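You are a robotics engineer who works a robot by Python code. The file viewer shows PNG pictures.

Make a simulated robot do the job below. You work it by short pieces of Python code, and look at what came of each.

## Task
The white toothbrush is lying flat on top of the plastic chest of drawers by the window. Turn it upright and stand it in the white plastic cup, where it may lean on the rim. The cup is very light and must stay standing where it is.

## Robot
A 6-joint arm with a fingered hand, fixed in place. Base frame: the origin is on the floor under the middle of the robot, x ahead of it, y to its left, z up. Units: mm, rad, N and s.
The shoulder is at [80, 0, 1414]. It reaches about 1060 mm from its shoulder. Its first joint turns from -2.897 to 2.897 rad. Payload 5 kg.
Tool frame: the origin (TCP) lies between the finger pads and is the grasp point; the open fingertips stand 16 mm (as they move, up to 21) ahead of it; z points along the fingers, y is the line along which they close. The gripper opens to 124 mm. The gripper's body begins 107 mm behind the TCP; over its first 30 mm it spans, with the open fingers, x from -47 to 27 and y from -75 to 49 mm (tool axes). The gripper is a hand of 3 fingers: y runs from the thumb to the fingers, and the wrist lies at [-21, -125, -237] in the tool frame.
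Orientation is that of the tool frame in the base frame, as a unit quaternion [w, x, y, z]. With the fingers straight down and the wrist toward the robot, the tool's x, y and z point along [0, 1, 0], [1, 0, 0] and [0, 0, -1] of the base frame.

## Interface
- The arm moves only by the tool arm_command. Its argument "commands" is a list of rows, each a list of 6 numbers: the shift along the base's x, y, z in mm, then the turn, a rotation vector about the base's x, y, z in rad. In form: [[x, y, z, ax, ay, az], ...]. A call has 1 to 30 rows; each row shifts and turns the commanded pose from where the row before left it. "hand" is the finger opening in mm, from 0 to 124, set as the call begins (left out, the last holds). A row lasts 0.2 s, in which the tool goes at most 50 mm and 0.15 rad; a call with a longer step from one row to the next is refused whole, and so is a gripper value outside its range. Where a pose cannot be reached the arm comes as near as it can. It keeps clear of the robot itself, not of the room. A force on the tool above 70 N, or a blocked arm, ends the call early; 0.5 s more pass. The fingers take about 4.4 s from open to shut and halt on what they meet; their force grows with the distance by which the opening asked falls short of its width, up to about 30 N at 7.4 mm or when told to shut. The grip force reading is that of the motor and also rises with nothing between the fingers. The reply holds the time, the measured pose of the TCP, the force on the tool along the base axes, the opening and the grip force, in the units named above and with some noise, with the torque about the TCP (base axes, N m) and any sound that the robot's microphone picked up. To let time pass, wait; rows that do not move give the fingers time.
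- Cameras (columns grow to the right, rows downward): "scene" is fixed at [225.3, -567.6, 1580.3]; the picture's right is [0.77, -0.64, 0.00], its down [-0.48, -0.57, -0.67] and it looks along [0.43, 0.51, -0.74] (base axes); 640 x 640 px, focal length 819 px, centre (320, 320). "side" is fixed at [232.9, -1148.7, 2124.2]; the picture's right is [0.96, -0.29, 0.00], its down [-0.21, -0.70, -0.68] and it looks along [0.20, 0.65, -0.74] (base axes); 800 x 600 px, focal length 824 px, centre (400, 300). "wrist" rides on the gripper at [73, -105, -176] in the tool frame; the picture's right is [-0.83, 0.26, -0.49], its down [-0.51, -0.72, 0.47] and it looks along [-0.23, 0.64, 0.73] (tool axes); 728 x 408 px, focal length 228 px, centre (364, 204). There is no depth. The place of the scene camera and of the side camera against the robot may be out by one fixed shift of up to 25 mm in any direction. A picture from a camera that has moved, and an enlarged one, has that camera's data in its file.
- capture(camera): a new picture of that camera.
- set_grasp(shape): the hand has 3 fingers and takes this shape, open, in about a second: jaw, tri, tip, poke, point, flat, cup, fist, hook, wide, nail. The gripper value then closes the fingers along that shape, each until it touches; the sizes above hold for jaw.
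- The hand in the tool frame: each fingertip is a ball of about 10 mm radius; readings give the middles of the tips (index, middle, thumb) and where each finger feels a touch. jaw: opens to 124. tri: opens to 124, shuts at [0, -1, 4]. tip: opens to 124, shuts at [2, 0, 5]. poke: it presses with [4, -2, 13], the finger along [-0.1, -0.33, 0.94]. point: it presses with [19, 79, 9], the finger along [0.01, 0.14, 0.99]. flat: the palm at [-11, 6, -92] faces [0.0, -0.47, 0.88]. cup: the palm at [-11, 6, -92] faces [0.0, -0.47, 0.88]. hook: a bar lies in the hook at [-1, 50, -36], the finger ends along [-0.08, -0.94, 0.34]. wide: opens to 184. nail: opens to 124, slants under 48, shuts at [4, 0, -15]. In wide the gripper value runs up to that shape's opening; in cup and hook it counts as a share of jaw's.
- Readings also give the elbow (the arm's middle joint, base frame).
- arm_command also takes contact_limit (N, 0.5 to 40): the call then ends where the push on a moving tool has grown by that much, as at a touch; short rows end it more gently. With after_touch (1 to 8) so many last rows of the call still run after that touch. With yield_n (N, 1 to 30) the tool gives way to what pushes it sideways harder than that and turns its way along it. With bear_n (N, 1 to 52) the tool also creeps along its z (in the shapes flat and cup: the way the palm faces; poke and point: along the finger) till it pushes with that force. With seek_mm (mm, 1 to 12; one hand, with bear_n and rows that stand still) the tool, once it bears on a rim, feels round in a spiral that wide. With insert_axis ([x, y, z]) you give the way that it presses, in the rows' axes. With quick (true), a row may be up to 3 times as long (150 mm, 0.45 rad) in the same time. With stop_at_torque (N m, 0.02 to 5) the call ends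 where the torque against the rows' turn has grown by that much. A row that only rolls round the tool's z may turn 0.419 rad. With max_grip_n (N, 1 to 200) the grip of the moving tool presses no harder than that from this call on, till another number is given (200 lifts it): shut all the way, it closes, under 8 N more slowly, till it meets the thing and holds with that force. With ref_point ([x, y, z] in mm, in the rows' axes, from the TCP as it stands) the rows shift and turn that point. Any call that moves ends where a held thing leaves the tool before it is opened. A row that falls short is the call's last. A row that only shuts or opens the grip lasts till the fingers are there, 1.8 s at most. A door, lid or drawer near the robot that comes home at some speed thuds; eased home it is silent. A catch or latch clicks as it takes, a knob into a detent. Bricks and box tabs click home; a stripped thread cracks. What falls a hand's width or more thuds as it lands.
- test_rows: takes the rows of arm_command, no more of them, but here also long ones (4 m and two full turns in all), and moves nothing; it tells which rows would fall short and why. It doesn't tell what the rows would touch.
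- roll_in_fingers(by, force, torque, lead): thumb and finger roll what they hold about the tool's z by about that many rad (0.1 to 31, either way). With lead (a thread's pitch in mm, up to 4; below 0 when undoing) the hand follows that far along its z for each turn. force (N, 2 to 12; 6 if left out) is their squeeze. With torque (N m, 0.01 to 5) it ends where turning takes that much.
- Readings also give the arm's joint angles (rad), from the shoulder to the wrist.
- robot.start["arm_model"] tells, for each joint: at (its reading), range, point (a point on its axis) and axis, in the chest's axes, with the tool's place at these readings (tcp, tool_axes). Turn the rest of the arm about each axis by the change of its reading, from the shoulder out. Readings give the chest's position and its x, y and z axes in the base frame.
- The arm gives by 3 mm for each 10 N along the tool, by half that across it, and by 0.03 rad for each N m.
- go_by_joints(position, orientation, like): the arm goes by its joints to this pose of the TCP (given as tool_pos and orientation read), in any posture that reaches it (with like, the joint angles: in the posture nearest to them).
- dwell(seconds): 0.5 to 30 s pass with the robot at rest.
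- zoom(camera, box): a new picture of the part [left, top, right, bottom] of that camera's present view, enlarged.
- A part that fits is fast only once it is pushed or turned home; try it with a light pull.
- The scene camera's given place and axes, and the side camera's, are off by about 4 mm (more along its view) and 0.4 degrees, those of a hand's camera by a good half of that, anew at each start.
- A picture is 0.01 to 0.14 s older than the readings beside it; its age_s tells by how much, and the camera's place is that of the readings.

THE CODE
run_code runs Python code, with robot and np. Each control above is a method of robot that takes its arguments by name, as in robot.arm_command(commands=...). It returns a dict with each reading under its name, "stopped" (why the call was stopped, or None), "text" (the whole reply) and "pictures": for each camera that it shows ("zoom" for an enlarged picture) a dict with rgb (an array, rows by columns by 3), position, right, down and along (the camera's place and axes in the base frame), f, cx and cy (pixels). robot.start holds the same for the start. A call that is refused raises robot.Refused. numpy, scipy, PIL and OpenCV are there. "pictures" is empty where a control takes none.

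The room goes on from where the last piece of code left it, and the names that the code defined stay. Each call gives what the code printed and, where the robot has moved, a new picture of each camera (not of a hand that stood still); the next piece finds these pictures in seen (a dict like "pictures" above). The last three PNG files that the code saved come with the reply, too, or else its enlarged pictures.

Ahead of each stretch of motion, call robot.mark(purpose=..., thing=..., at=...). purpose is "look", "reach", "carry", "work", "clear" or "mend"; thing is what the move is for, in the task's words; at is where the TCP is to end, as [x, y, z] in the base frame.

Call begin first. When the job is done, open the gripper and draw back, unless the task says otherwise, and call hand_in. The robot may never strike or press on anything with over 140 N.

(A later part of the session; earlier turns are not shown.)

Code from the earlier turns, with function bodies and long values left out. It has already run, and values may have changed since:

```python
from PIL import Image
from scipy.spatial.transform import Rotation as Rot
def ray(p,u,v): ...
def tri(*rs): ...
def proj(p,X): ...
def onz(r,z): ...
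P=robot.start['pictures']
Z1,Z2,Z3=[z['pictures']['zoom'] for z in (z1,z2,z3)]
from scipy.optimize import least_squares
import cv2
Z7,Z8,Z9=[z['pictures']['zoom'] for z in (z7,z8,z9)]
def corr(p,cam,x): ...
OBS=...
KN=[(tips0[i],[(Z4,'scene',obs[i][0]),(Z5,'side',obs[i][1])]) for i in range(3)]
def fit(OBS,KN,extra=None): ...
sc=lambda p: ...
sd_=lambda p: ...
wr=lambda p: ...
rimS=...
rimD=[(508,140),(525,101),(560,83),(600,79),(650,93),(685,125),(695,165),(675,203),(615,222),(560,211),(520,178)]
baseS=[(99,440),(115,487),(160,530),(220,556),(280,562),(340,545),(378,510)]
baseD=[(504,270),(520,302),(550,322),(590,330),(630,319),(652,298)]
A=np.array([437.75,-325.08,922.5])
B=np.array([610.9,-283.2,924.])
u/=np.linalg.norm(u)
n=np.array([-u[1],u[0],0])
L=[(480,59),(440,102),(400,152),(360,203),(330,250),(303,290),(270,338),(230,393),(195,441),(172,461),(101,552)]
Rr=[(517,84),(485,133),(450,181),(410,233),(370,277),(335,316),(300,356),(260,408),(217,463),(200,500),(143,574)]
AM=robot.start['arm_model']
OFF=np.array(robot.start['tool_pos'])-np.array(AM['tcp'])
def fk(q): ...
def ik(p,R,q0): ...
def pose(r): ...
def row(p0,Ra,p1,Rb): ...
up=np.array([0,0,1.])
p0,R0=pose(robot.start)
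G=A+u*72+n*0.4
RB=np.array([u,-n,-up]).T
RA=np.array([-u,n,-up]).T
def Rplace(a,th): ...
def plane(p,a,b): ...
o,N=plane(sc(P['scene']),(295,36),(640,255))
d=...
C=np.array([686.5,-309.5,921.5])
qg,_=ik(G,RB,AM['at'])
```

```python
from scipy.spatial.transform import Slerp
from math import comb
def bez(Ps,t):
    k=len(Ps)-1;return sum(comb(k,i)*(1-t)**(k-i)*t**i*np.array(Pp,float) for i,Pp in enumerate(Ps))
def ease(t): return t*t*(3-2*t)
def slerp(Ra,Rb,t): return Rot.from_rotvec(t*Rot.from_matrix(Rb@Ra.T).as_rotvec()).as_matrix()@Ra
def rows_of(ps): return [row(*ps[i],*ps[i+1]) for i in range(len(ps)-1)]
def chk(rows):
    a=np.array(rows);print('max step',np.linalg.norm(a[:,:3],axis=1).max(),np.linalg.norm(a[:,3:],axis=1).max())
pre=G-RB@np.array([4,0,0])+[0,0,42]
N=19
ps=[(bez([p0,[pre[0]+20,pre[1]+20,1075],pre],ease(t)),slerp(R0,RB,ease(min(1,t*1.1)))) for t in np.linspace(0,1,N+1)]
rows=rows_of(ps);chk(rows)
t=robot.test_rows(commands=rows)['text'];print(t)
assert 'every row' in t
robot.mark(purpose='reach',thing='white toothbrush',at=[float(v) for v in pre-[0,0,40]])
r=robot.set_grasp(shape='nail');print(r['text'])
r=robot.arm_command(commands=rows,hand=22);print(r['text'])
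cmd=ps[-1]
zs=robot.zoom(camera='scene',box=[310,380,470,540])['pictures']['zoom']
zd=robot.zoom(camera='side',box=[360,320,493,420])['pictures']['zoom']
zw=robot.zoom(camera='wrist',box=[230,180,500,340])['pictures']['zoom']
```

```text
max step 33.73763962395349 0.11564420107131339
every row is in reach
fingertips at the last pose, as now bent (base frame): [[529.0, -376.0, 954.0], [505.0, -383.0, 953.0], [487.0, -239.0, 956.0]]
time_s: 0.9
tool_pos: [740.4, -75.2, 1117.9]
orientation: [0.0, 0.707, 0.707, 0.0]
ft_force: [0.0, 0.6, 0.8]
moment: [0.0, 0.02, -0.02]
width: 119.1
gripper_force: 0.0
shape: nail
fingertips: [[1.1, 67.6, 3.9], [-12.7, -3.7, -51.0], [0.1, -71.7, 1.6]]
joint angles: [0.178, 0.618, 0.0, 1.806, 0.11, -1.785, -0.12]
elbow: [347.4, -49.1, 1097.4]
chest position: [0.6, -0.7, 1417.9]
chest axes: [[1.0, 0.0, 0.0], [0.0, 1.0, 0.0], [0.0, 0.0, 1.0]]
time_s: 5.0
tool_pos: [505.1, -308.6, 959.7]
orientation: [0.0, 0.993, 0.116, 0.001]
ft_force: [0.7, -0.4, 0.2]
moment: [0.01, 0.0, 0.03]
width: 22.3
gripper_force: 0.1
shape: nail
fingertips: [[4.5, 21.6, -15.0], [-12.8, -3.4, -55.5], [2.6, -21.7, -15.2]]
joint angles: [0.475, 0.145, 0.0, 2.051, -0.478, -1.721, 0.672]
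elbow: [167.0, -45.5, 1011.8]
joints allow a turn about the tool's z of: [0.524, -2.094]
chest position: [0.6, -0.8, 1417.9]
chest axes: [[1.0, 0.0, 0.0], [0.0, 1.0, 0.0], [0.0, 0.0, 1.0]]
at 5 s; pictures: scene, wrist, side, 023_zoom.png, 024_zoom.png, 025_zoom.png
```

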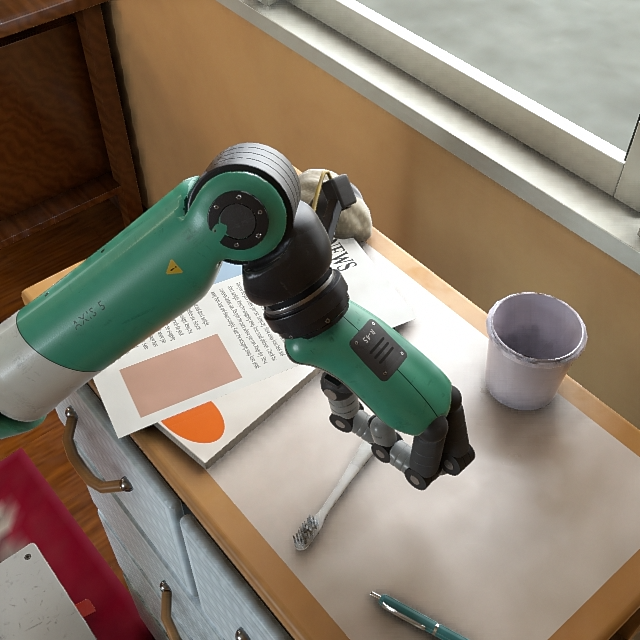

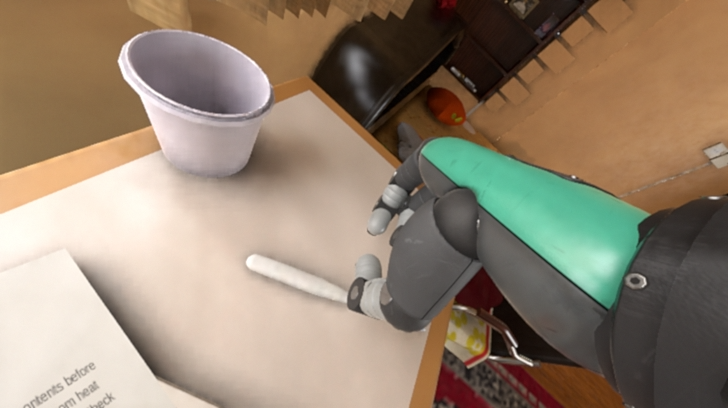

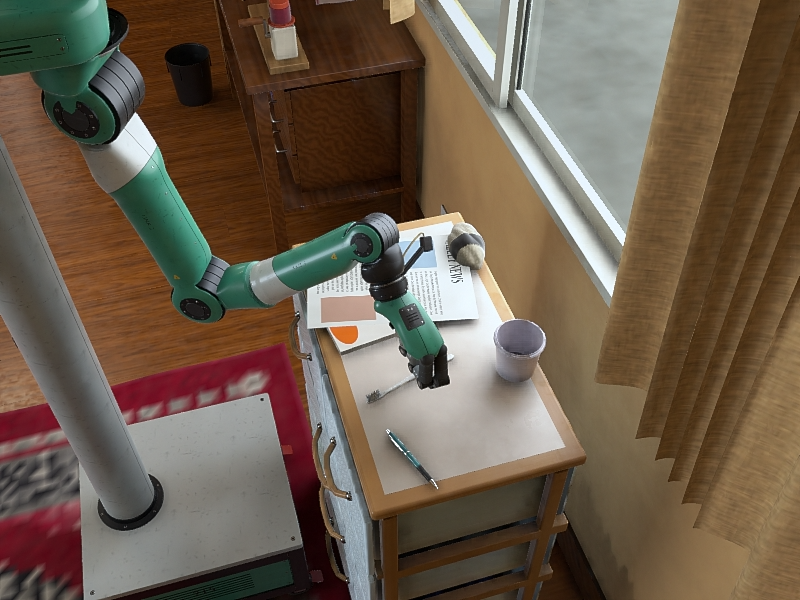

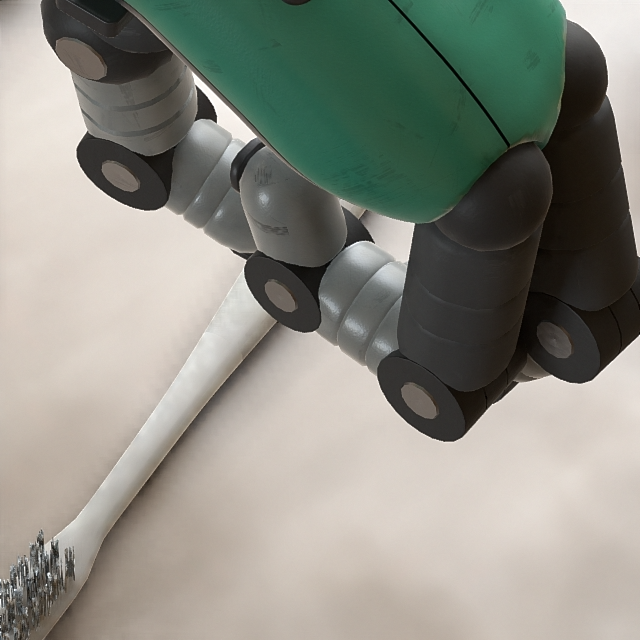

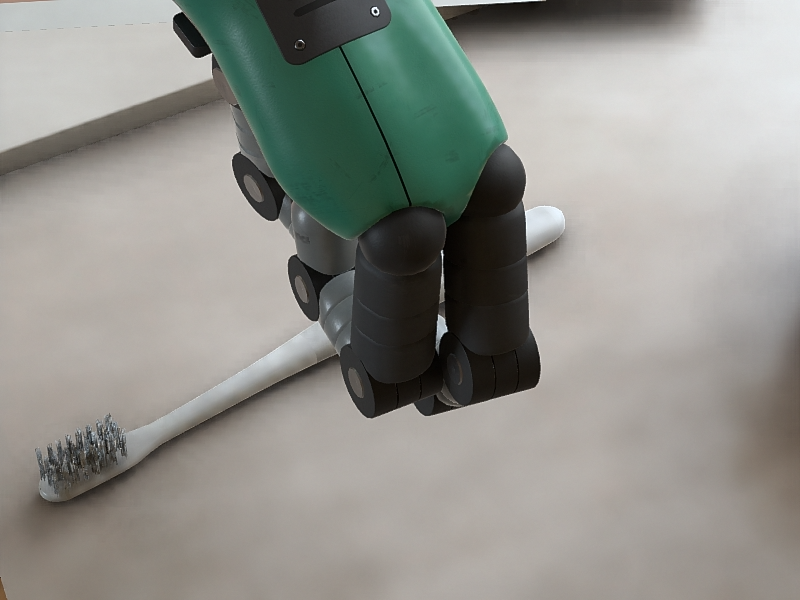

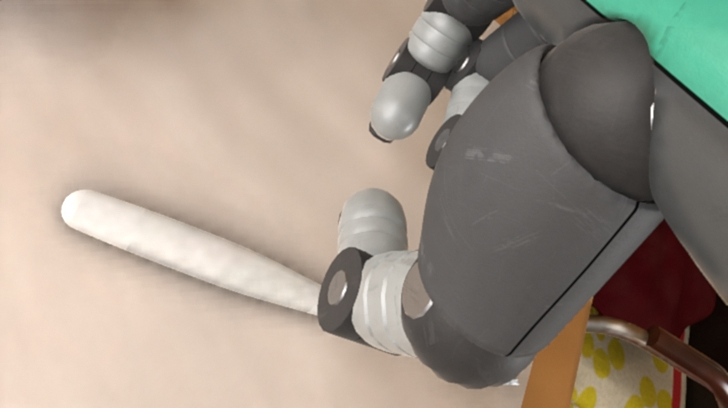

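```python
W1=seen['wrist'];print({a:b for a,b in W1.items() if a!='rgb'})
c1=robot.capture(camera='scene');print(c1.get('time_s'))
print('diff',np.abs(cv2.GaussianBlur(c1['pictures']['scene']['rgb'].astype(float)-seen['scene']['rgb'].astype(float),(0,0),1.5))[440:570,270:380].max())
zs2=robot.zoom(camera='scene',box=[275,440,395,560])['pictures']['zoom']
zw2=robot.zoom(camera='wrist',box=[60,15,370,189])['pictures']['zoom']
zw3=robot.zoom(camera='wrist',box=[0,230,300,398])['pictures']['zoom']
```

```text
{'position': array([ 551.6, -188.9, 1135.1]), 'right': array([-0.747, -0.449,  0.49 ]), 'down': array([-0.66 ,  0.584, -0.472]), 'along': array([-0.074, -0.676, -0.733]), 'f': 227.5, 'cx': 364.0, 'cy': 204.0, 'age_s': 0.04}
None
diff 104.33206091752258
at 5 s; pictures: 028_zoom.png, 029_zoom.png, 030_zoom.png
```

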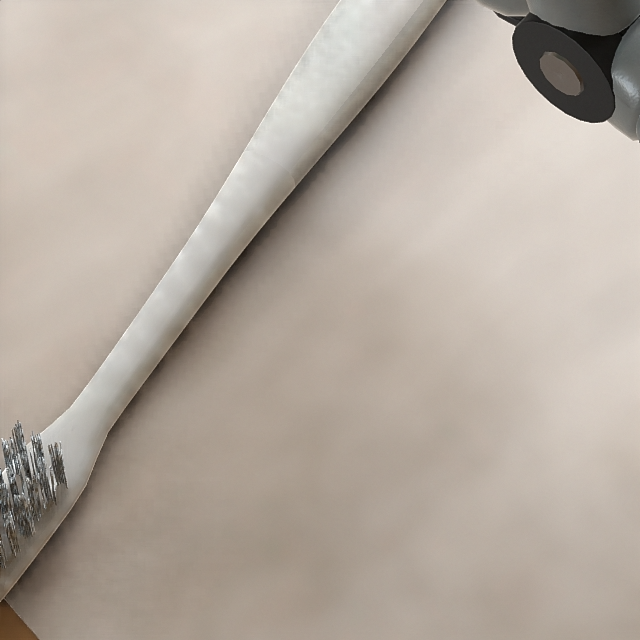

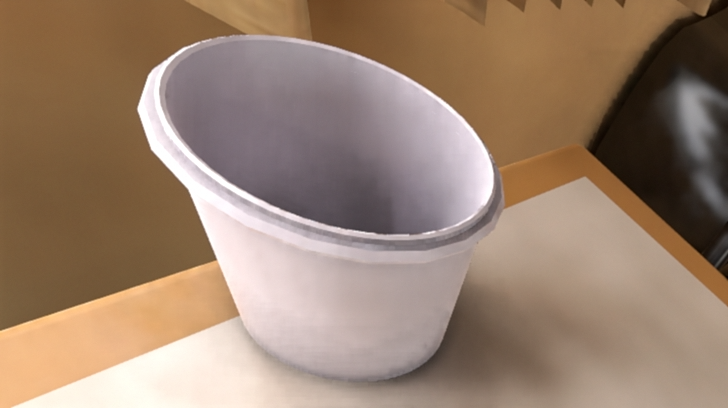

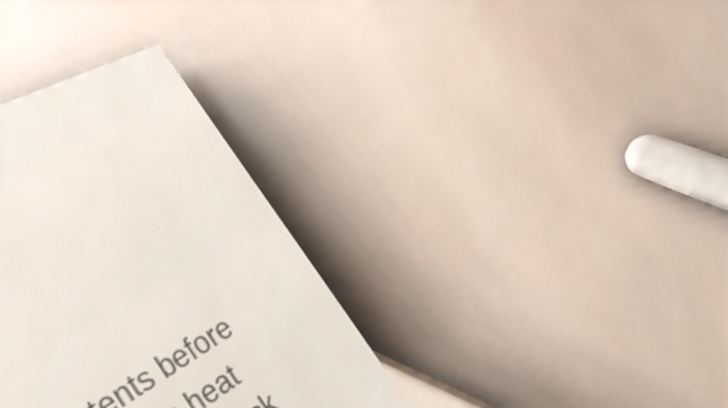

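```python
c2=robot.capture(camera='scene')['pictures']['scene']
print('diff',np.abs(cv2.GaussianBlur(c1['pictures']['scene']['rgb'].astype(float)-c2['rgb'].astype(float),(0,0),1.5))[400:600,200:400].max())
Image.fromarray(c2['rgb']).save('a.png')
zd=robot.zoom(camera='side',box=[335,330,468,430])['pictures']['zoom'];Image.fromarray(zd['rgb']).save('b.png')
zw=robot.zoom(camera='wrist',box=[230,220,500,380])['pictures']['zoom'];Image.fromarray(zw['rgb']).save('c.png')
```

```text
diff 1.5241747311534208
at 5 s; pictures: a.png, b.png, c.png
```

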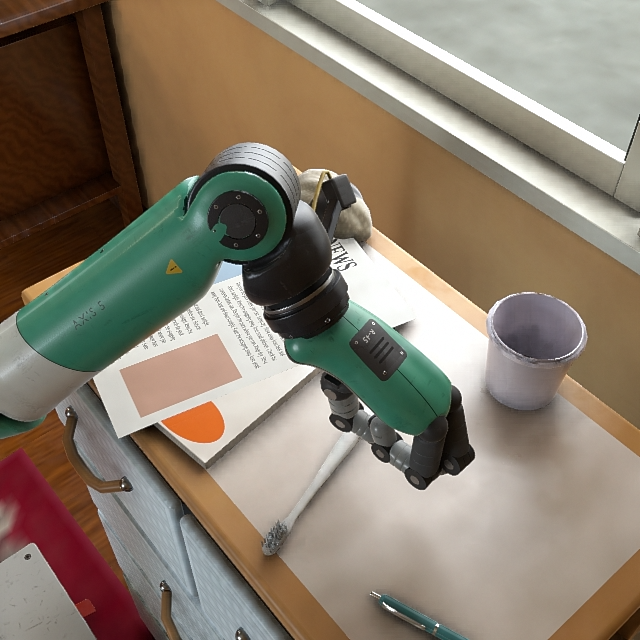

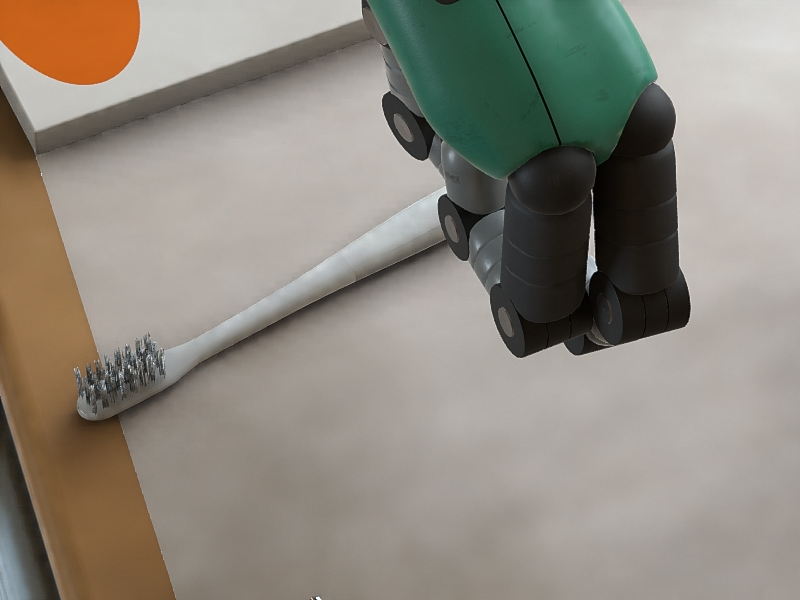

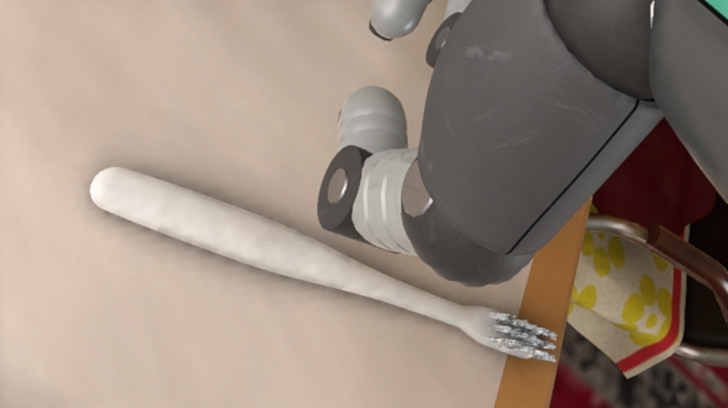

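```python
OBS['paper'].append((zw3,'wrist',(159,44)))
OBS['inner2']=[(zw2,'wrist',(585,177)),(Z9,'side',(689,214))]
rimW=[(163,88),(180,56),(235,38),(310,43),(390,71),(460,118),(495,178),(485,213),(440,234),(380,237),(300,219),(230,183),(180,135)]
def circ(Zp,pts,z):
    Q=np.array([onz(ray(Zp,*q),z) for q in pts])[:,:2]
    M=np.c_[2*Q,np.ones(len(Q))];s=np.linalg.lstsq(M,(Q**2).sum(1),rcond=None)[0]
    return np.r_[s[:2],np.sqrt(s[2]+s[:2]@s[:2])]
print('wrist rim',circ(wr(zw2),rimW,1004))
cal=fit(OBS,KN,lambda x,p:[(p['inner2'][2]-p['inner'][2])/1])
for z in (1002,1004,1006): print(z,circ(wr(zw2),rimW,z),circ(sc(Z2),rimS,z),circ(sd_(Z3),rimD,z))
zs=robot.zoom(camera='scene',box=[245,425,385,565])['pictures']['zoom']
```

```text
wrist rim [ 684.518 -307.33    41.38 ]
cost 8.832549068325099 39
[-17.543  -0.691  -1.923  -0.425   0.467   0.994  -0.003  -0.001  -0.002  -0.067  -0.159  -1.78    0.001  -0.004  -0.002   0.747   0.215   1.446  -0.
   0.002   0.001]
inner [704.331 104.183 917.885] [1.008 1.318 1.958]
blue1 [643.772  48.232 930.867] [0.902 1.182 2.085]
blue2 [626.363 -32.634 930.154] [0.844 0.99  1.96 ]
blue3 [530.967  72.578 926.907] [1.888 4.517 4.871]
blue4 [513.268  -7.521 930.7  ] [1.7   3.722 4.455]
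paper [ 660.091 -186.812  928.064] [0.954 0.714 1.825]
pink1 [483.337 -69.59  929.736] [1.514 2.908 3.944]
pink2 [ 469.625 -132.668  929.109] [1.415 2.465 3.659]
pink3 [379.893 -46.041 929.136] [1.577 4.614 5.841]
pink4 [ 366.197 -108.279  926.725] [1.458 3.698 5.199]
paper2 [ 337.849 -114.756  926.306] [1.457 3.987 5.622]
bookb [ 384.433 -190.941  917.941] [1.134 1.574 2.168]
pen [ 419.993 -379.15   925.23 ] [1.327 1.931 2.574]
clip [ 431.992 -429.183  928.944] [1.385 2.034 2.538]
inner2 [ 703.713 -494.323  917.754] [1.564 1.78  1.924]
1002 [ 686.664 -309.29    42.245] [ 688.271 -308.983   41.336] [ 687.634 -308.887   41.543]
1004 [ 684.612 -307.489   41.607] [ 686.6   -309.882   41.192] [ 686.792 -310.388   41.469]
1006 [ 682.56  -305.688   40.97 ] [ 684.929 -310.782   41.049] [ 685.949 -311.888   41.395]
at 5 s; pictures: 034_zoom.png
```

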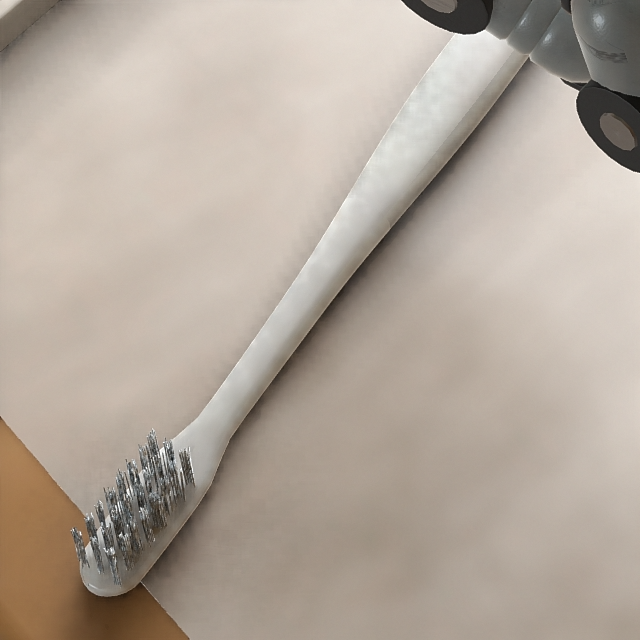

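```python
print('neck',tri(ray(sc(zs),216,427),ray(sd_(zd),198,351),ray(wr(zw),459,316)))
print('seam',tri(ray(sc(zs),369,214),ray(sd_(zd),346,266),ray(wr(zw),346,272)))
for z in (921,923,925):
    print(z)
    for nm,Zp,a,b in (('s',sc(zs),(216,427),(450,100)),('d',sd_(zd),(198,351),(430,221)),('w',wr(zw),(459,316),(112,189))):
        a=onz(ray(Zp,*a),z);b=onz(ray(Zp,*b),z);d=b-a;print(nm,a,b,np.degrees(np.arctan2(d[1],d[0])),'y at 450',a[1]+d[1]/d[0]*(450-a[0]))
    print('ends',onz(ray(sc(zs),93,592),z),onz(ray(wr(zw),90,183),z))
```

```text
neck (array([ 412.87 , -280.75 ,  919.928]), [1.82, 0.66, 1.19])
seam (array([ 464.376, -265.082,  923.2  ]), [2.07, 1.04, 1.15])
921
s [ 413.608 -282.705  921.   ] [ 497.105 -255.423  921.   ] 18.09461369673212 y at 450 -270.8140578520765
d [ 412.257 -280.967  921.   ] [ 493.501 -253.781  921.   ] 18.50145360302535 y at 450 -268.33703639058285
w [ 412.868 -279.332  921.   ] [ 547.83 -237.95  921.  ] 17.0466496105993 y at 450 -267.94631047643657
ends [ 374.707 -294.594  921.   ] [ 554.43  -235.338  921.   ]
923
s [ 412.98  -283.574  923.   ] [ 496.223 -256.375  923.   ] 18.09461369673214 y at 450 -271.47765733153767
d [ 411.929 -282.413  923.   ] [ 493.038 -255.272  923.   ] 18.50145360302544 y at 450 -269.6730845575518
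w [ 414.159 -278.495  923.   ] [ 547.857 -237.5    923.   ] 17.046649610599303 y at 450 -267.50525481859916
ends [ 374.198 -295.426  923.   ] [ 554.395 -234.913  923.   ]
925
s [ 412.353 -284.442  925.   ] [ 495.341 -257.326  925.   ] 18.094613696732115 y at 450 -272.14125681099887
d [ 411.6   -283.859  925.   ] [ 492.574 -256.763  925.   ] 18.501453603025467 y at 450 -271.0091327245207
w [ 415.45  -277.658  925.   ] [ 547.884 -237.051  925.   ] 17.0466496105993 y at 450 -267.0641991607618
ends [ 373.688 -296.259  925.   ] [ 554.36  -234.488  925.   ]
at 5 s; pictures: none, as the robot has not moved
```

```python
ang=np.radians(18.1);u=np.array([np.cos(ang),np.sin(ang),0]);n=np.array([-u[1],u[0],0])
G=np.array([447,-270.0,917.5]);RG=np.array([u,-n,-up]).T
g=G-RG@np.array([3.6,0,0])+[0,0,4]
pa,Ra=cmd
ps=[(bez([pa,g+[0,0,36],g+[0,0,28],g],ease(t)),slerp(Ra,RG,ease(min(1,t*1.4)))) for t in np.linspace(0,1,9)]
rows=rows_of(ps);chk(rows)
q,e=ik(g,RG,r['joint angles']);print(q,fk(q)[2][3])
t=robot.test_rows(commands=rows+[[0,0,-12,0,0,0],[0,0,40,0,0,0]])['text'];print(t)
assert 'every row' in t
robot.mark(purpose='reach',thing='white toothbrush',at=[float(v) for v in g])
r=robot.arm_command(commands=rows);print(r['text'])
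cmd=ps[-1]
zs=robot.zoom(camera='scene',box=[245,415,395,565])['pictures']['zoom']
zd=robot.zoom(camera='side',box=[335,320,468,420])['pictures']['zoom']
zw=robot.zoom(camera='wrist',box=[240,170,460,300])['pictures']['zoom']
```

```text
max step 20.155682549667773 0.020097209763814468
[ 0.481 -0.075  0.     2.19  -0.434 -1.615  0.642] [  87.195   -3.74  1002.493]
every row is in reach
fingertips at the last pose, as now bent (base frame): [[455.0, -290.0, 963.0], [430.0, -271.0, 1004.0], [440.0, -249.0, 964.0]]
time_s: 7.8
tool_pos: [443.6, -271.0, 920.2]
orientation: [0.0, 0.988, 0.156, 0.001]
ft_force: [0.3, -0.8, -0.7]
moment: [-0.01, 0.01, -0.05]
width: 22.3
gripper_force: 0.0
shape: nail
fingertips: [[4.5, 21.6, -15.0], [-12.8, -3.4, -55.5], [2.6, -21.7, -15.2]]
joint angles: [0.483, -0.077, 0.0, 2.19, -0.433, -1.611, 0.644]
elbow: [87.1, -3.1, 996.4]
joints allow a turn about the tool's z of: [0.698, -1.92]
chest position: [0.6, -0.7, 1417.9]
chest axes: [[1.0, 0.0, 0.0], [0.0, 1.0, 0.0], [0.0, 0.0, 1.0]]
at 8 s; pictures: scene, wrist, side, 037_zoom.png, 038_zoom.png, 039_zoom.png
```

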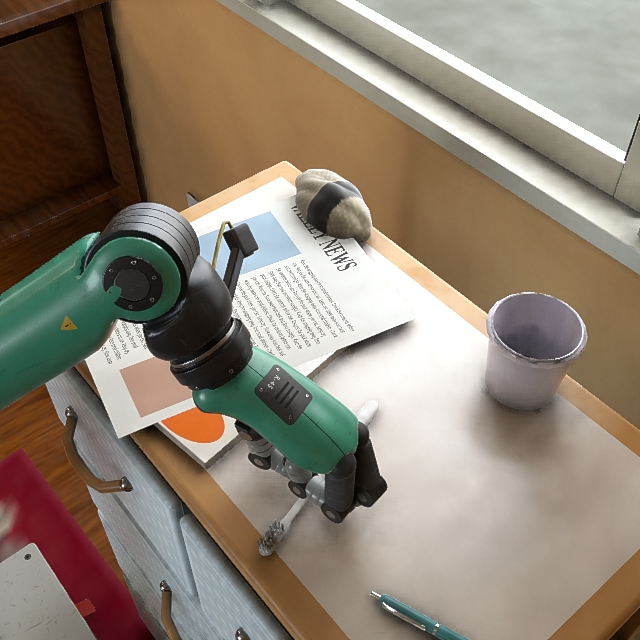

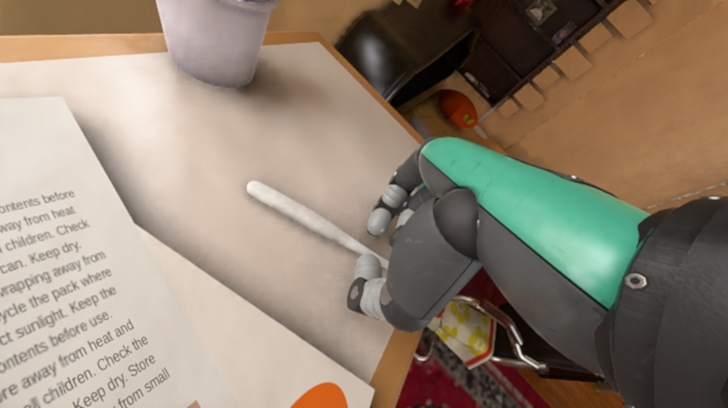

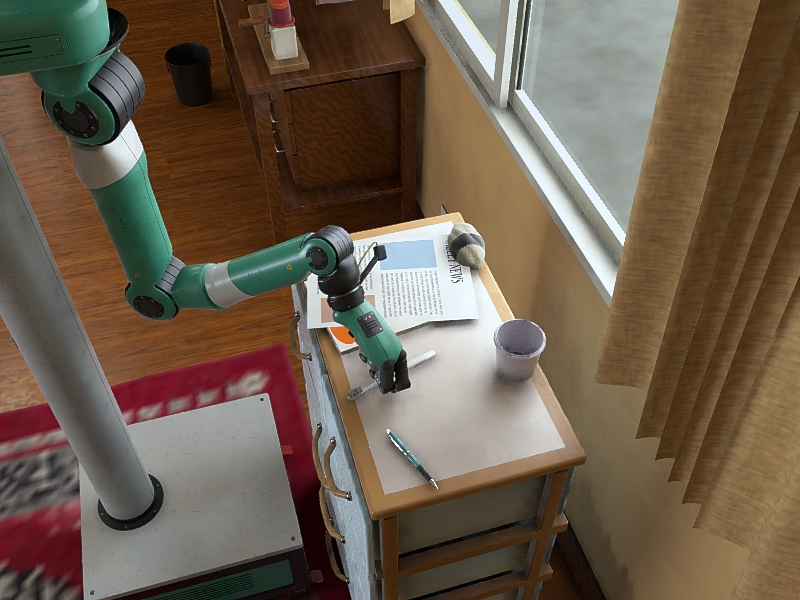

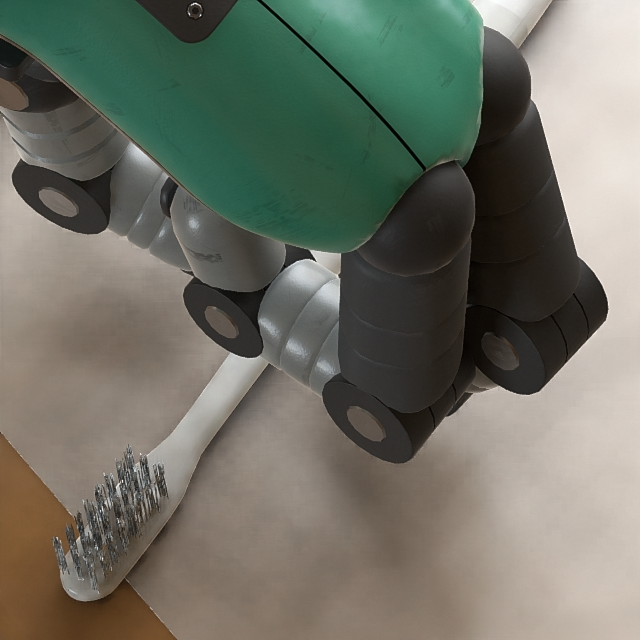

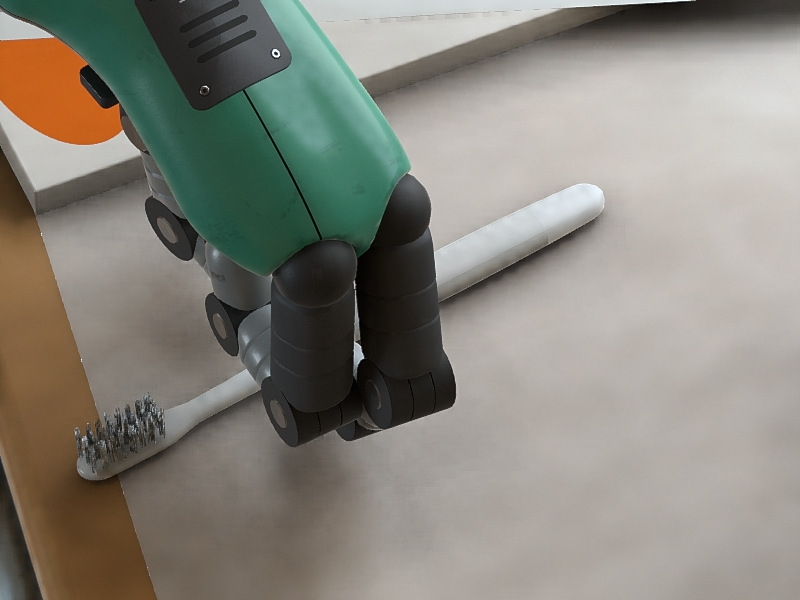

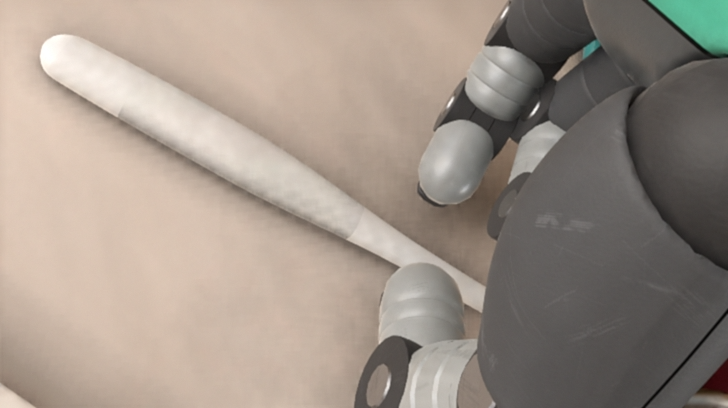

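```python
p,R=pose(r)
for z in (920,922,924):
    print(z,[R.T@(onz(ray(wr(zw),*q),z)-p) for q in ((42,46),(66,60),(356,222),(475,295))])
for t in r['fingertips']: print(proj(wr(zw),p+R@t))
print(tri(ray(wr(zw),66,60),ray(sd_(zd),585,202)))
```

```text
920 [array([114.153,   2.116,   0.426]), array([107.429,   1.928,   0.413]), array([17.833,  1.492,  0.236]), array([-25.377,  -0.698,   0.15 ])]
922 [array([113.653,   0.904,  -1.575]), array([107.007,   0.719,  -1.588]), array([18.438,  0.288, -1.763]), array([-24.277,  -1.878,  -1.849])]
924 [array([113.154,  -0.307,  -3.577]), array([106.584,  -0.49 ,  -3.59 ]), array([19.042, -0.917, -3.763]), array([-23.177,  -3.057,  -3.847])]
[437.383 169.037]
[561.29  216.291]
[404.723 302.478]
(array([ 547.204, -238.952,  921.761]), [1.4, 1.4])
at 8 s; pictures: none, as the robot has not moved
```

```python
robot.mark(purpose='reach',thing='white toothbrush',at=[443.6,-271.1,913.0])
Z=[0,0,0,0,0,0]
r=robot.arm_command(commands=[Z]*7,bear_n=3);print(r['text'])
```

```text
time_s: 9.7
tool_pos: [445.2, -271.9, 912.4]
orientation: [0.0, 0.988, 0.156, 0.001]
ft_force: [0.1, -1.1, -0.2]
mean force: [0.19, 0.0, 0.01]
moment: [-0.01, -0.04, -0.01]
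width: 22.3
gripper_force: 0.1
shape: nail
fingertips: [[4.5, 21.6, -15.0], [-12.8, -3.4, -55.5], [2.6, -21.7, -15.2]]
joint angles: [0.483, -0.086, 0.0, 2.171, -0.433, -1.587, 0.654]
elbow: [84.4, -2.1, 994.6]
joints allow a turn about the tool's z of: [0.698, -1.92]
chest position: [0.6, -0.7, 1417.9]
chest axes: [[1.0, 0.0, 0.0], [0.0, 1.0, 0.0], [0.0, 0.0, 1.0]]
at 10 s; pictures: scene, wrist, side
```

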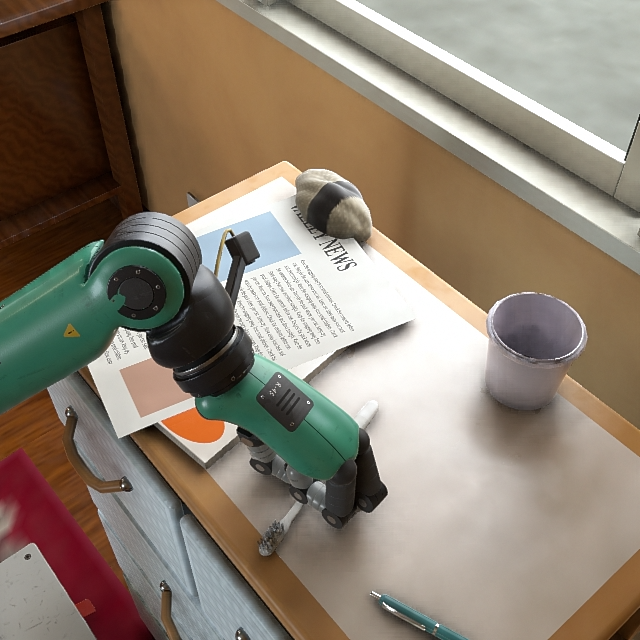

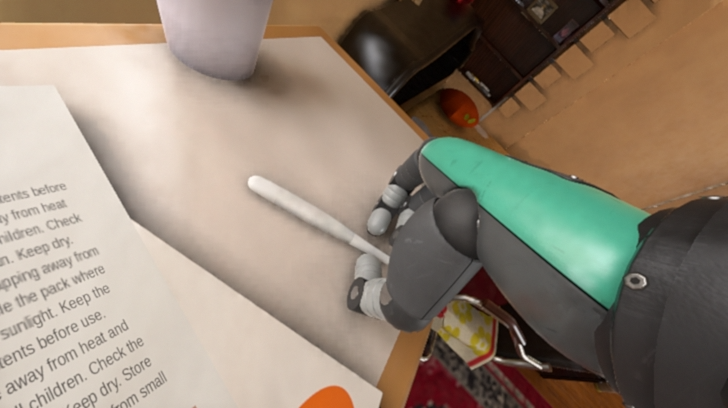

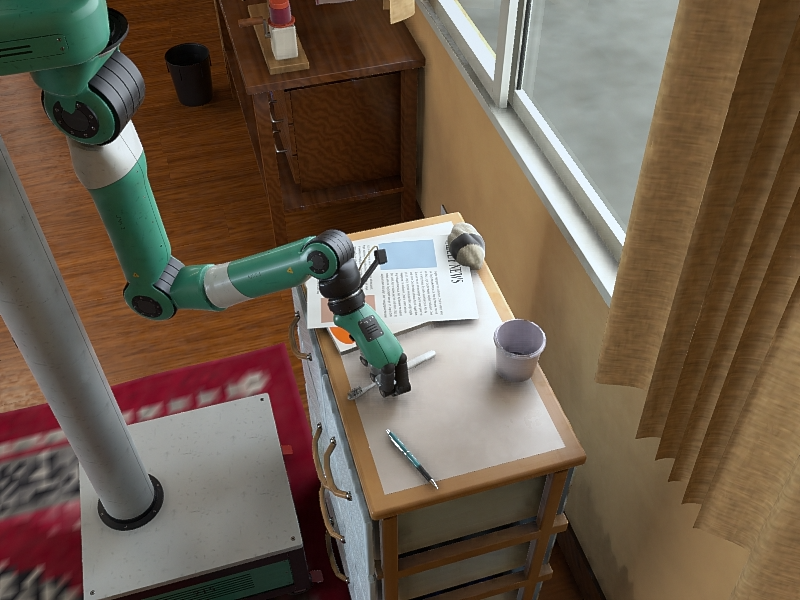

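```python
r=robot.arm_command(commands=[Z]*6,bear_n=3);print(r['text'])
zw=robot.zoom(camera='wrist',box=[240,170,460,300])['pictures']['zoom']
```

```text
time_s: 11.4
tool_pos: [443.7, -273.1, 910.8]
orientation: [0.002, 0.988, 0.157, 0.003]
ft_force: [0.5, -0.6, 5.9]
mean force: [0.39, -0.55, 2.72]
moment: [-0.05, -0.09, -0.03]
width: 21.1
gripper_force: 0.2
shape: nail
fingertips: [[5.4, 20.3, -14.1], [-12.8, -3.4, -55.5], [2.6, -21.7, -15.2]]
touch: [[10.4, 13.6, -4.1], -, -]
joint angles: [0.483, -0.089, 0.0, 2.171, -0.433, -1.58, 0.658]
elbow: [80.3, -2.8, 995.9]
joints allow a turn about the tool's z of: [0.698, -1.92]
chest position: [0.5, -0.7, 1417.9]
chest axes: [[1.0, 0.0, 0.0001], [0.0, 1.0, 0.0], [-0.0001, 0.0, 1.0]]
at 11 s; pictures: scene, wrist, side, 044_zoom.png
```

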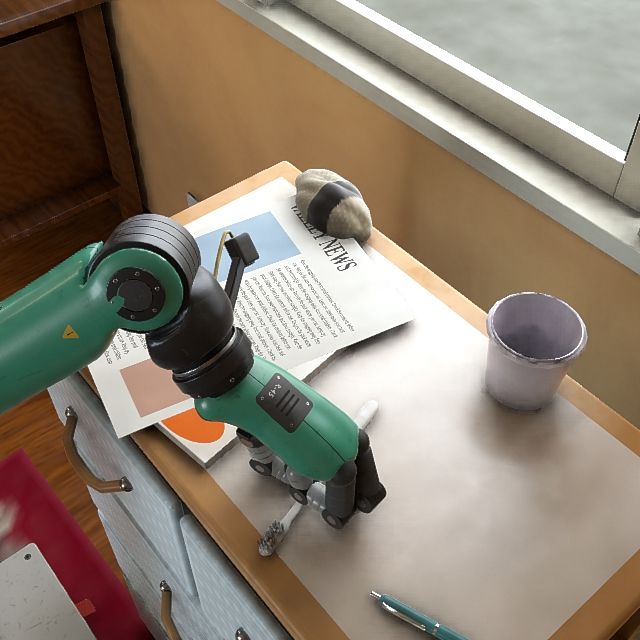

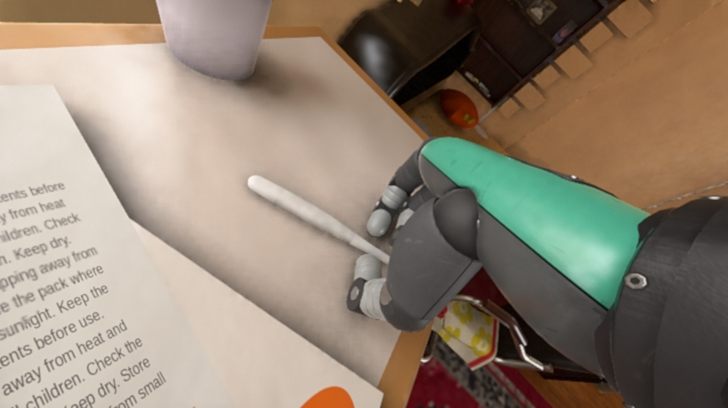

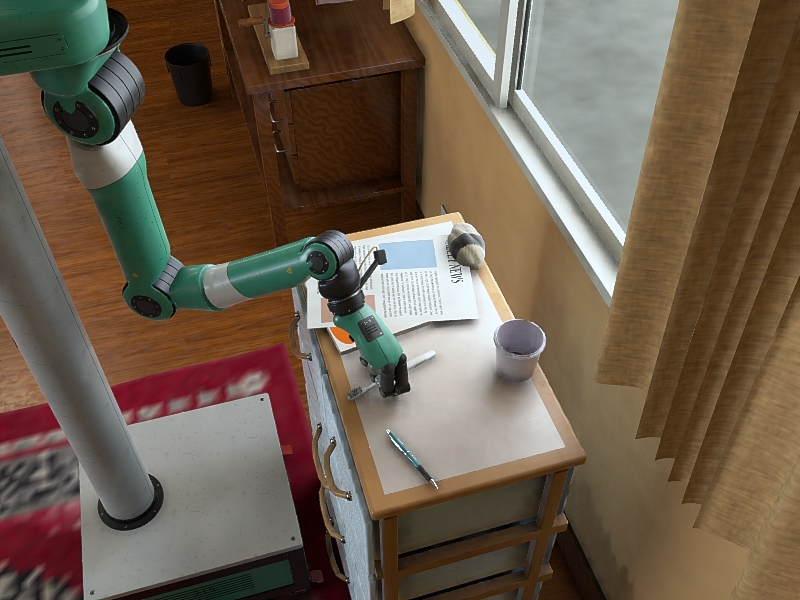

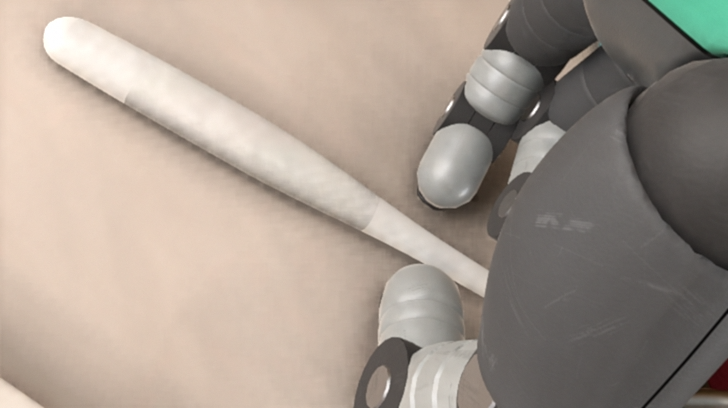

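```python
r=robot.arm_command(commands=[Z]*8,hand=0,max_grip_n=5,bear_n=3);print(r['text'])
zw=robot.zoom(camera='wrist',box=[240,170,460,300])['pictures']['zoom']
zd=robot.zoom(camera='side',box=[335,320,468,420])['pictures']['zoom']
```

```text
time_s: 14.0
tool_pos: [443.2, -271.2, 909.5]
orientation: [0.001, 0.988, 0.157, 0.003]
ft_force: [0.2, -0.5, 2.6]
mean force: [0.43, -0.01, 2.89]
moment: [0.02, -0.01, -0.06]
width: 3.2
gripper_force: 4.7
shape: nail
fingertips: [[7.3, 9.2, -14.9], [-12.9, -3.7, -69.2], [3.3, -14.0, -17.2]]
touch: [[6.8, 2.7, -11.4], -, [2.9, -6.9, -11.3]]
joint angles: [0.485, -0.089, 0.0, 2.169, -0.433, -1.581, 0.656]
elbow: [80.3, -2.8, 995.9]
joints allow a turn about the tool's z of: [0.698, -1.92]
chest position: [0.5, -0.7, 1417.9]
chest axes: [[1.0, 0.0, 0.0], [0.0, 1.0, 0.0], [0.0, 0.0, 1.0]]
at 14 s; pictures: scene, wrist, side, 047_zoom.png, 048_zoom.png
```

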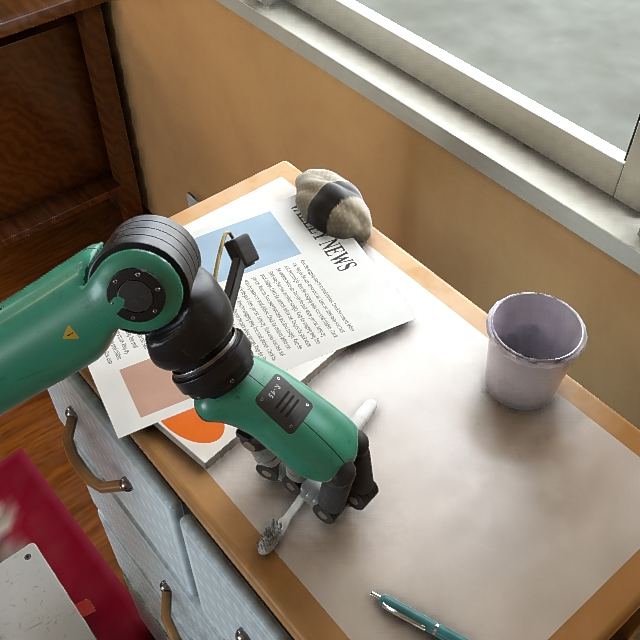

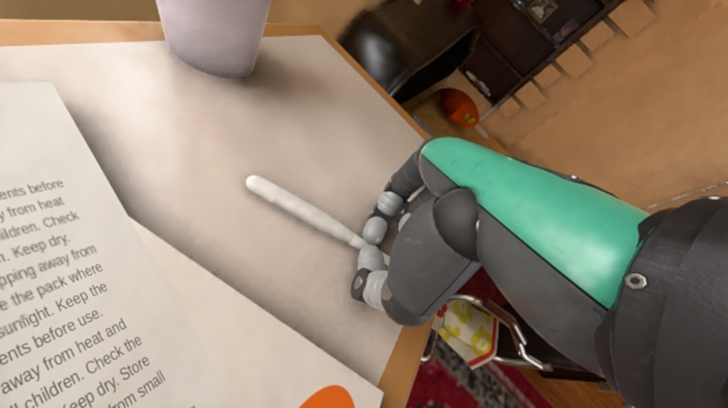

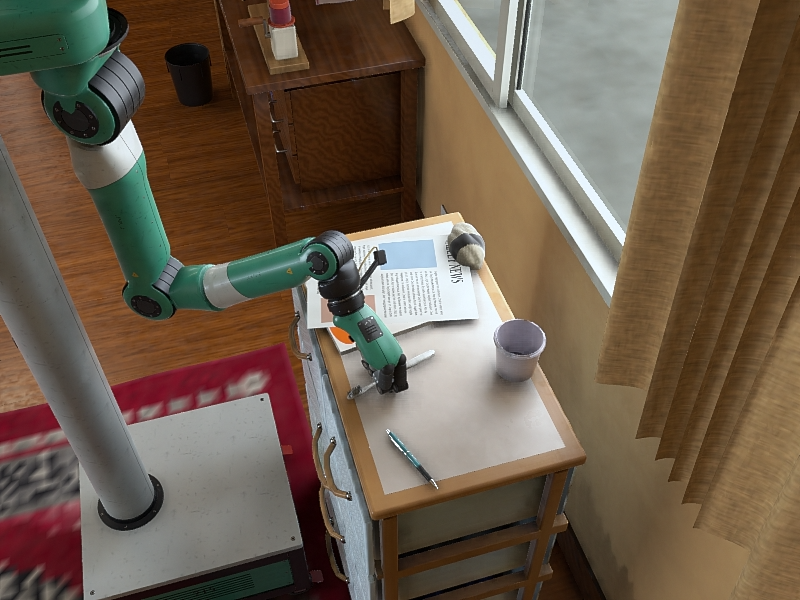

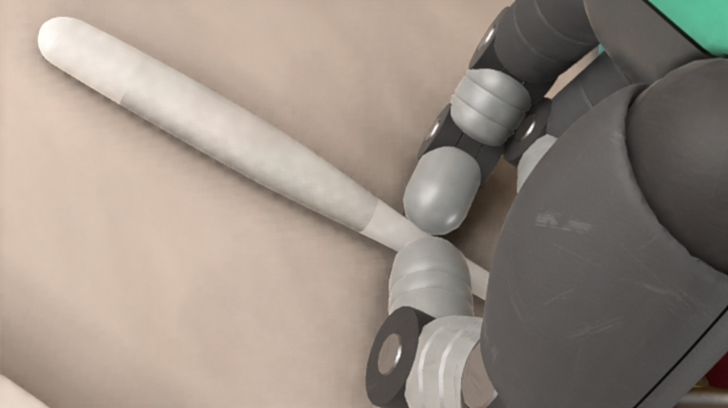

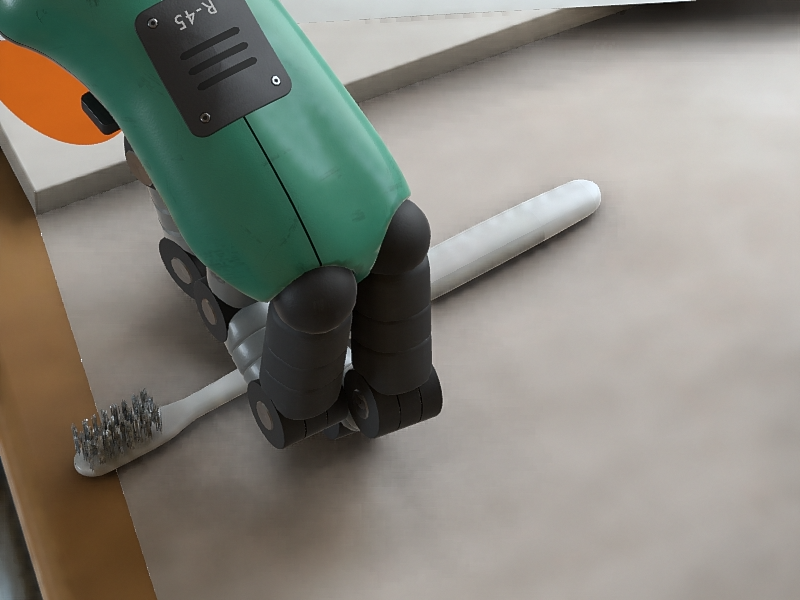

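```python
robot.mark(purpose='carry',thing='white toothbrush',at=[443.2,-271.2,957.0])
r=robot.arm_command(commands=[[0,0,8,0,0,0]]*6);print(r['text'])
zw=robot.zoom(camera='wrist',box=[220,160,460,310])['pictures']['zoom']
zd=robot.zoom(camera='side',box=[330,300,463,400])['pictures']['zoom']
zs=robot.zoom(camera='scene',box=[220,345,410,535])['pictures']['zoom']
```

```text
time_s: 15.6
tool_pos: [444.8, -272.4, 958.1]
orientation: [0.002, 0.988, 0.157, 0.003]
ft_force: [0.2, 0.6, 0.0]
moment: [-0.01, -0.02, 0.0]
width: 2.7
gripper_force: 4.8
shape: nail
fingertips: [[7.3, 9.2, -14.9], [-12.9, -3.7, -69.2], [3.3, -14.0, -17.2]]
touch: [[4.7, 0.9, -9.1], -, [3.8, -7.0, -9.3]]
joint angles: [0.483, -0.026, 0.0, 2.253, -0.438, -1.712, 0.595]
elbow: [106.1, -14.1, 997.6]
joints allow a turn about the tool's z of: [0.524, -1.745]
chest position: [0.6, -0.7, 1417.9]
chest axes: [[1.0, 0.0, 0.0], [0.0, 1.0, 0.0], [0.0, 0.0, 1.0]]
at 16 s; pictures: scene, wrist, side, 051_zoom.png, 052_zoom.png, 053_zoom.png
```

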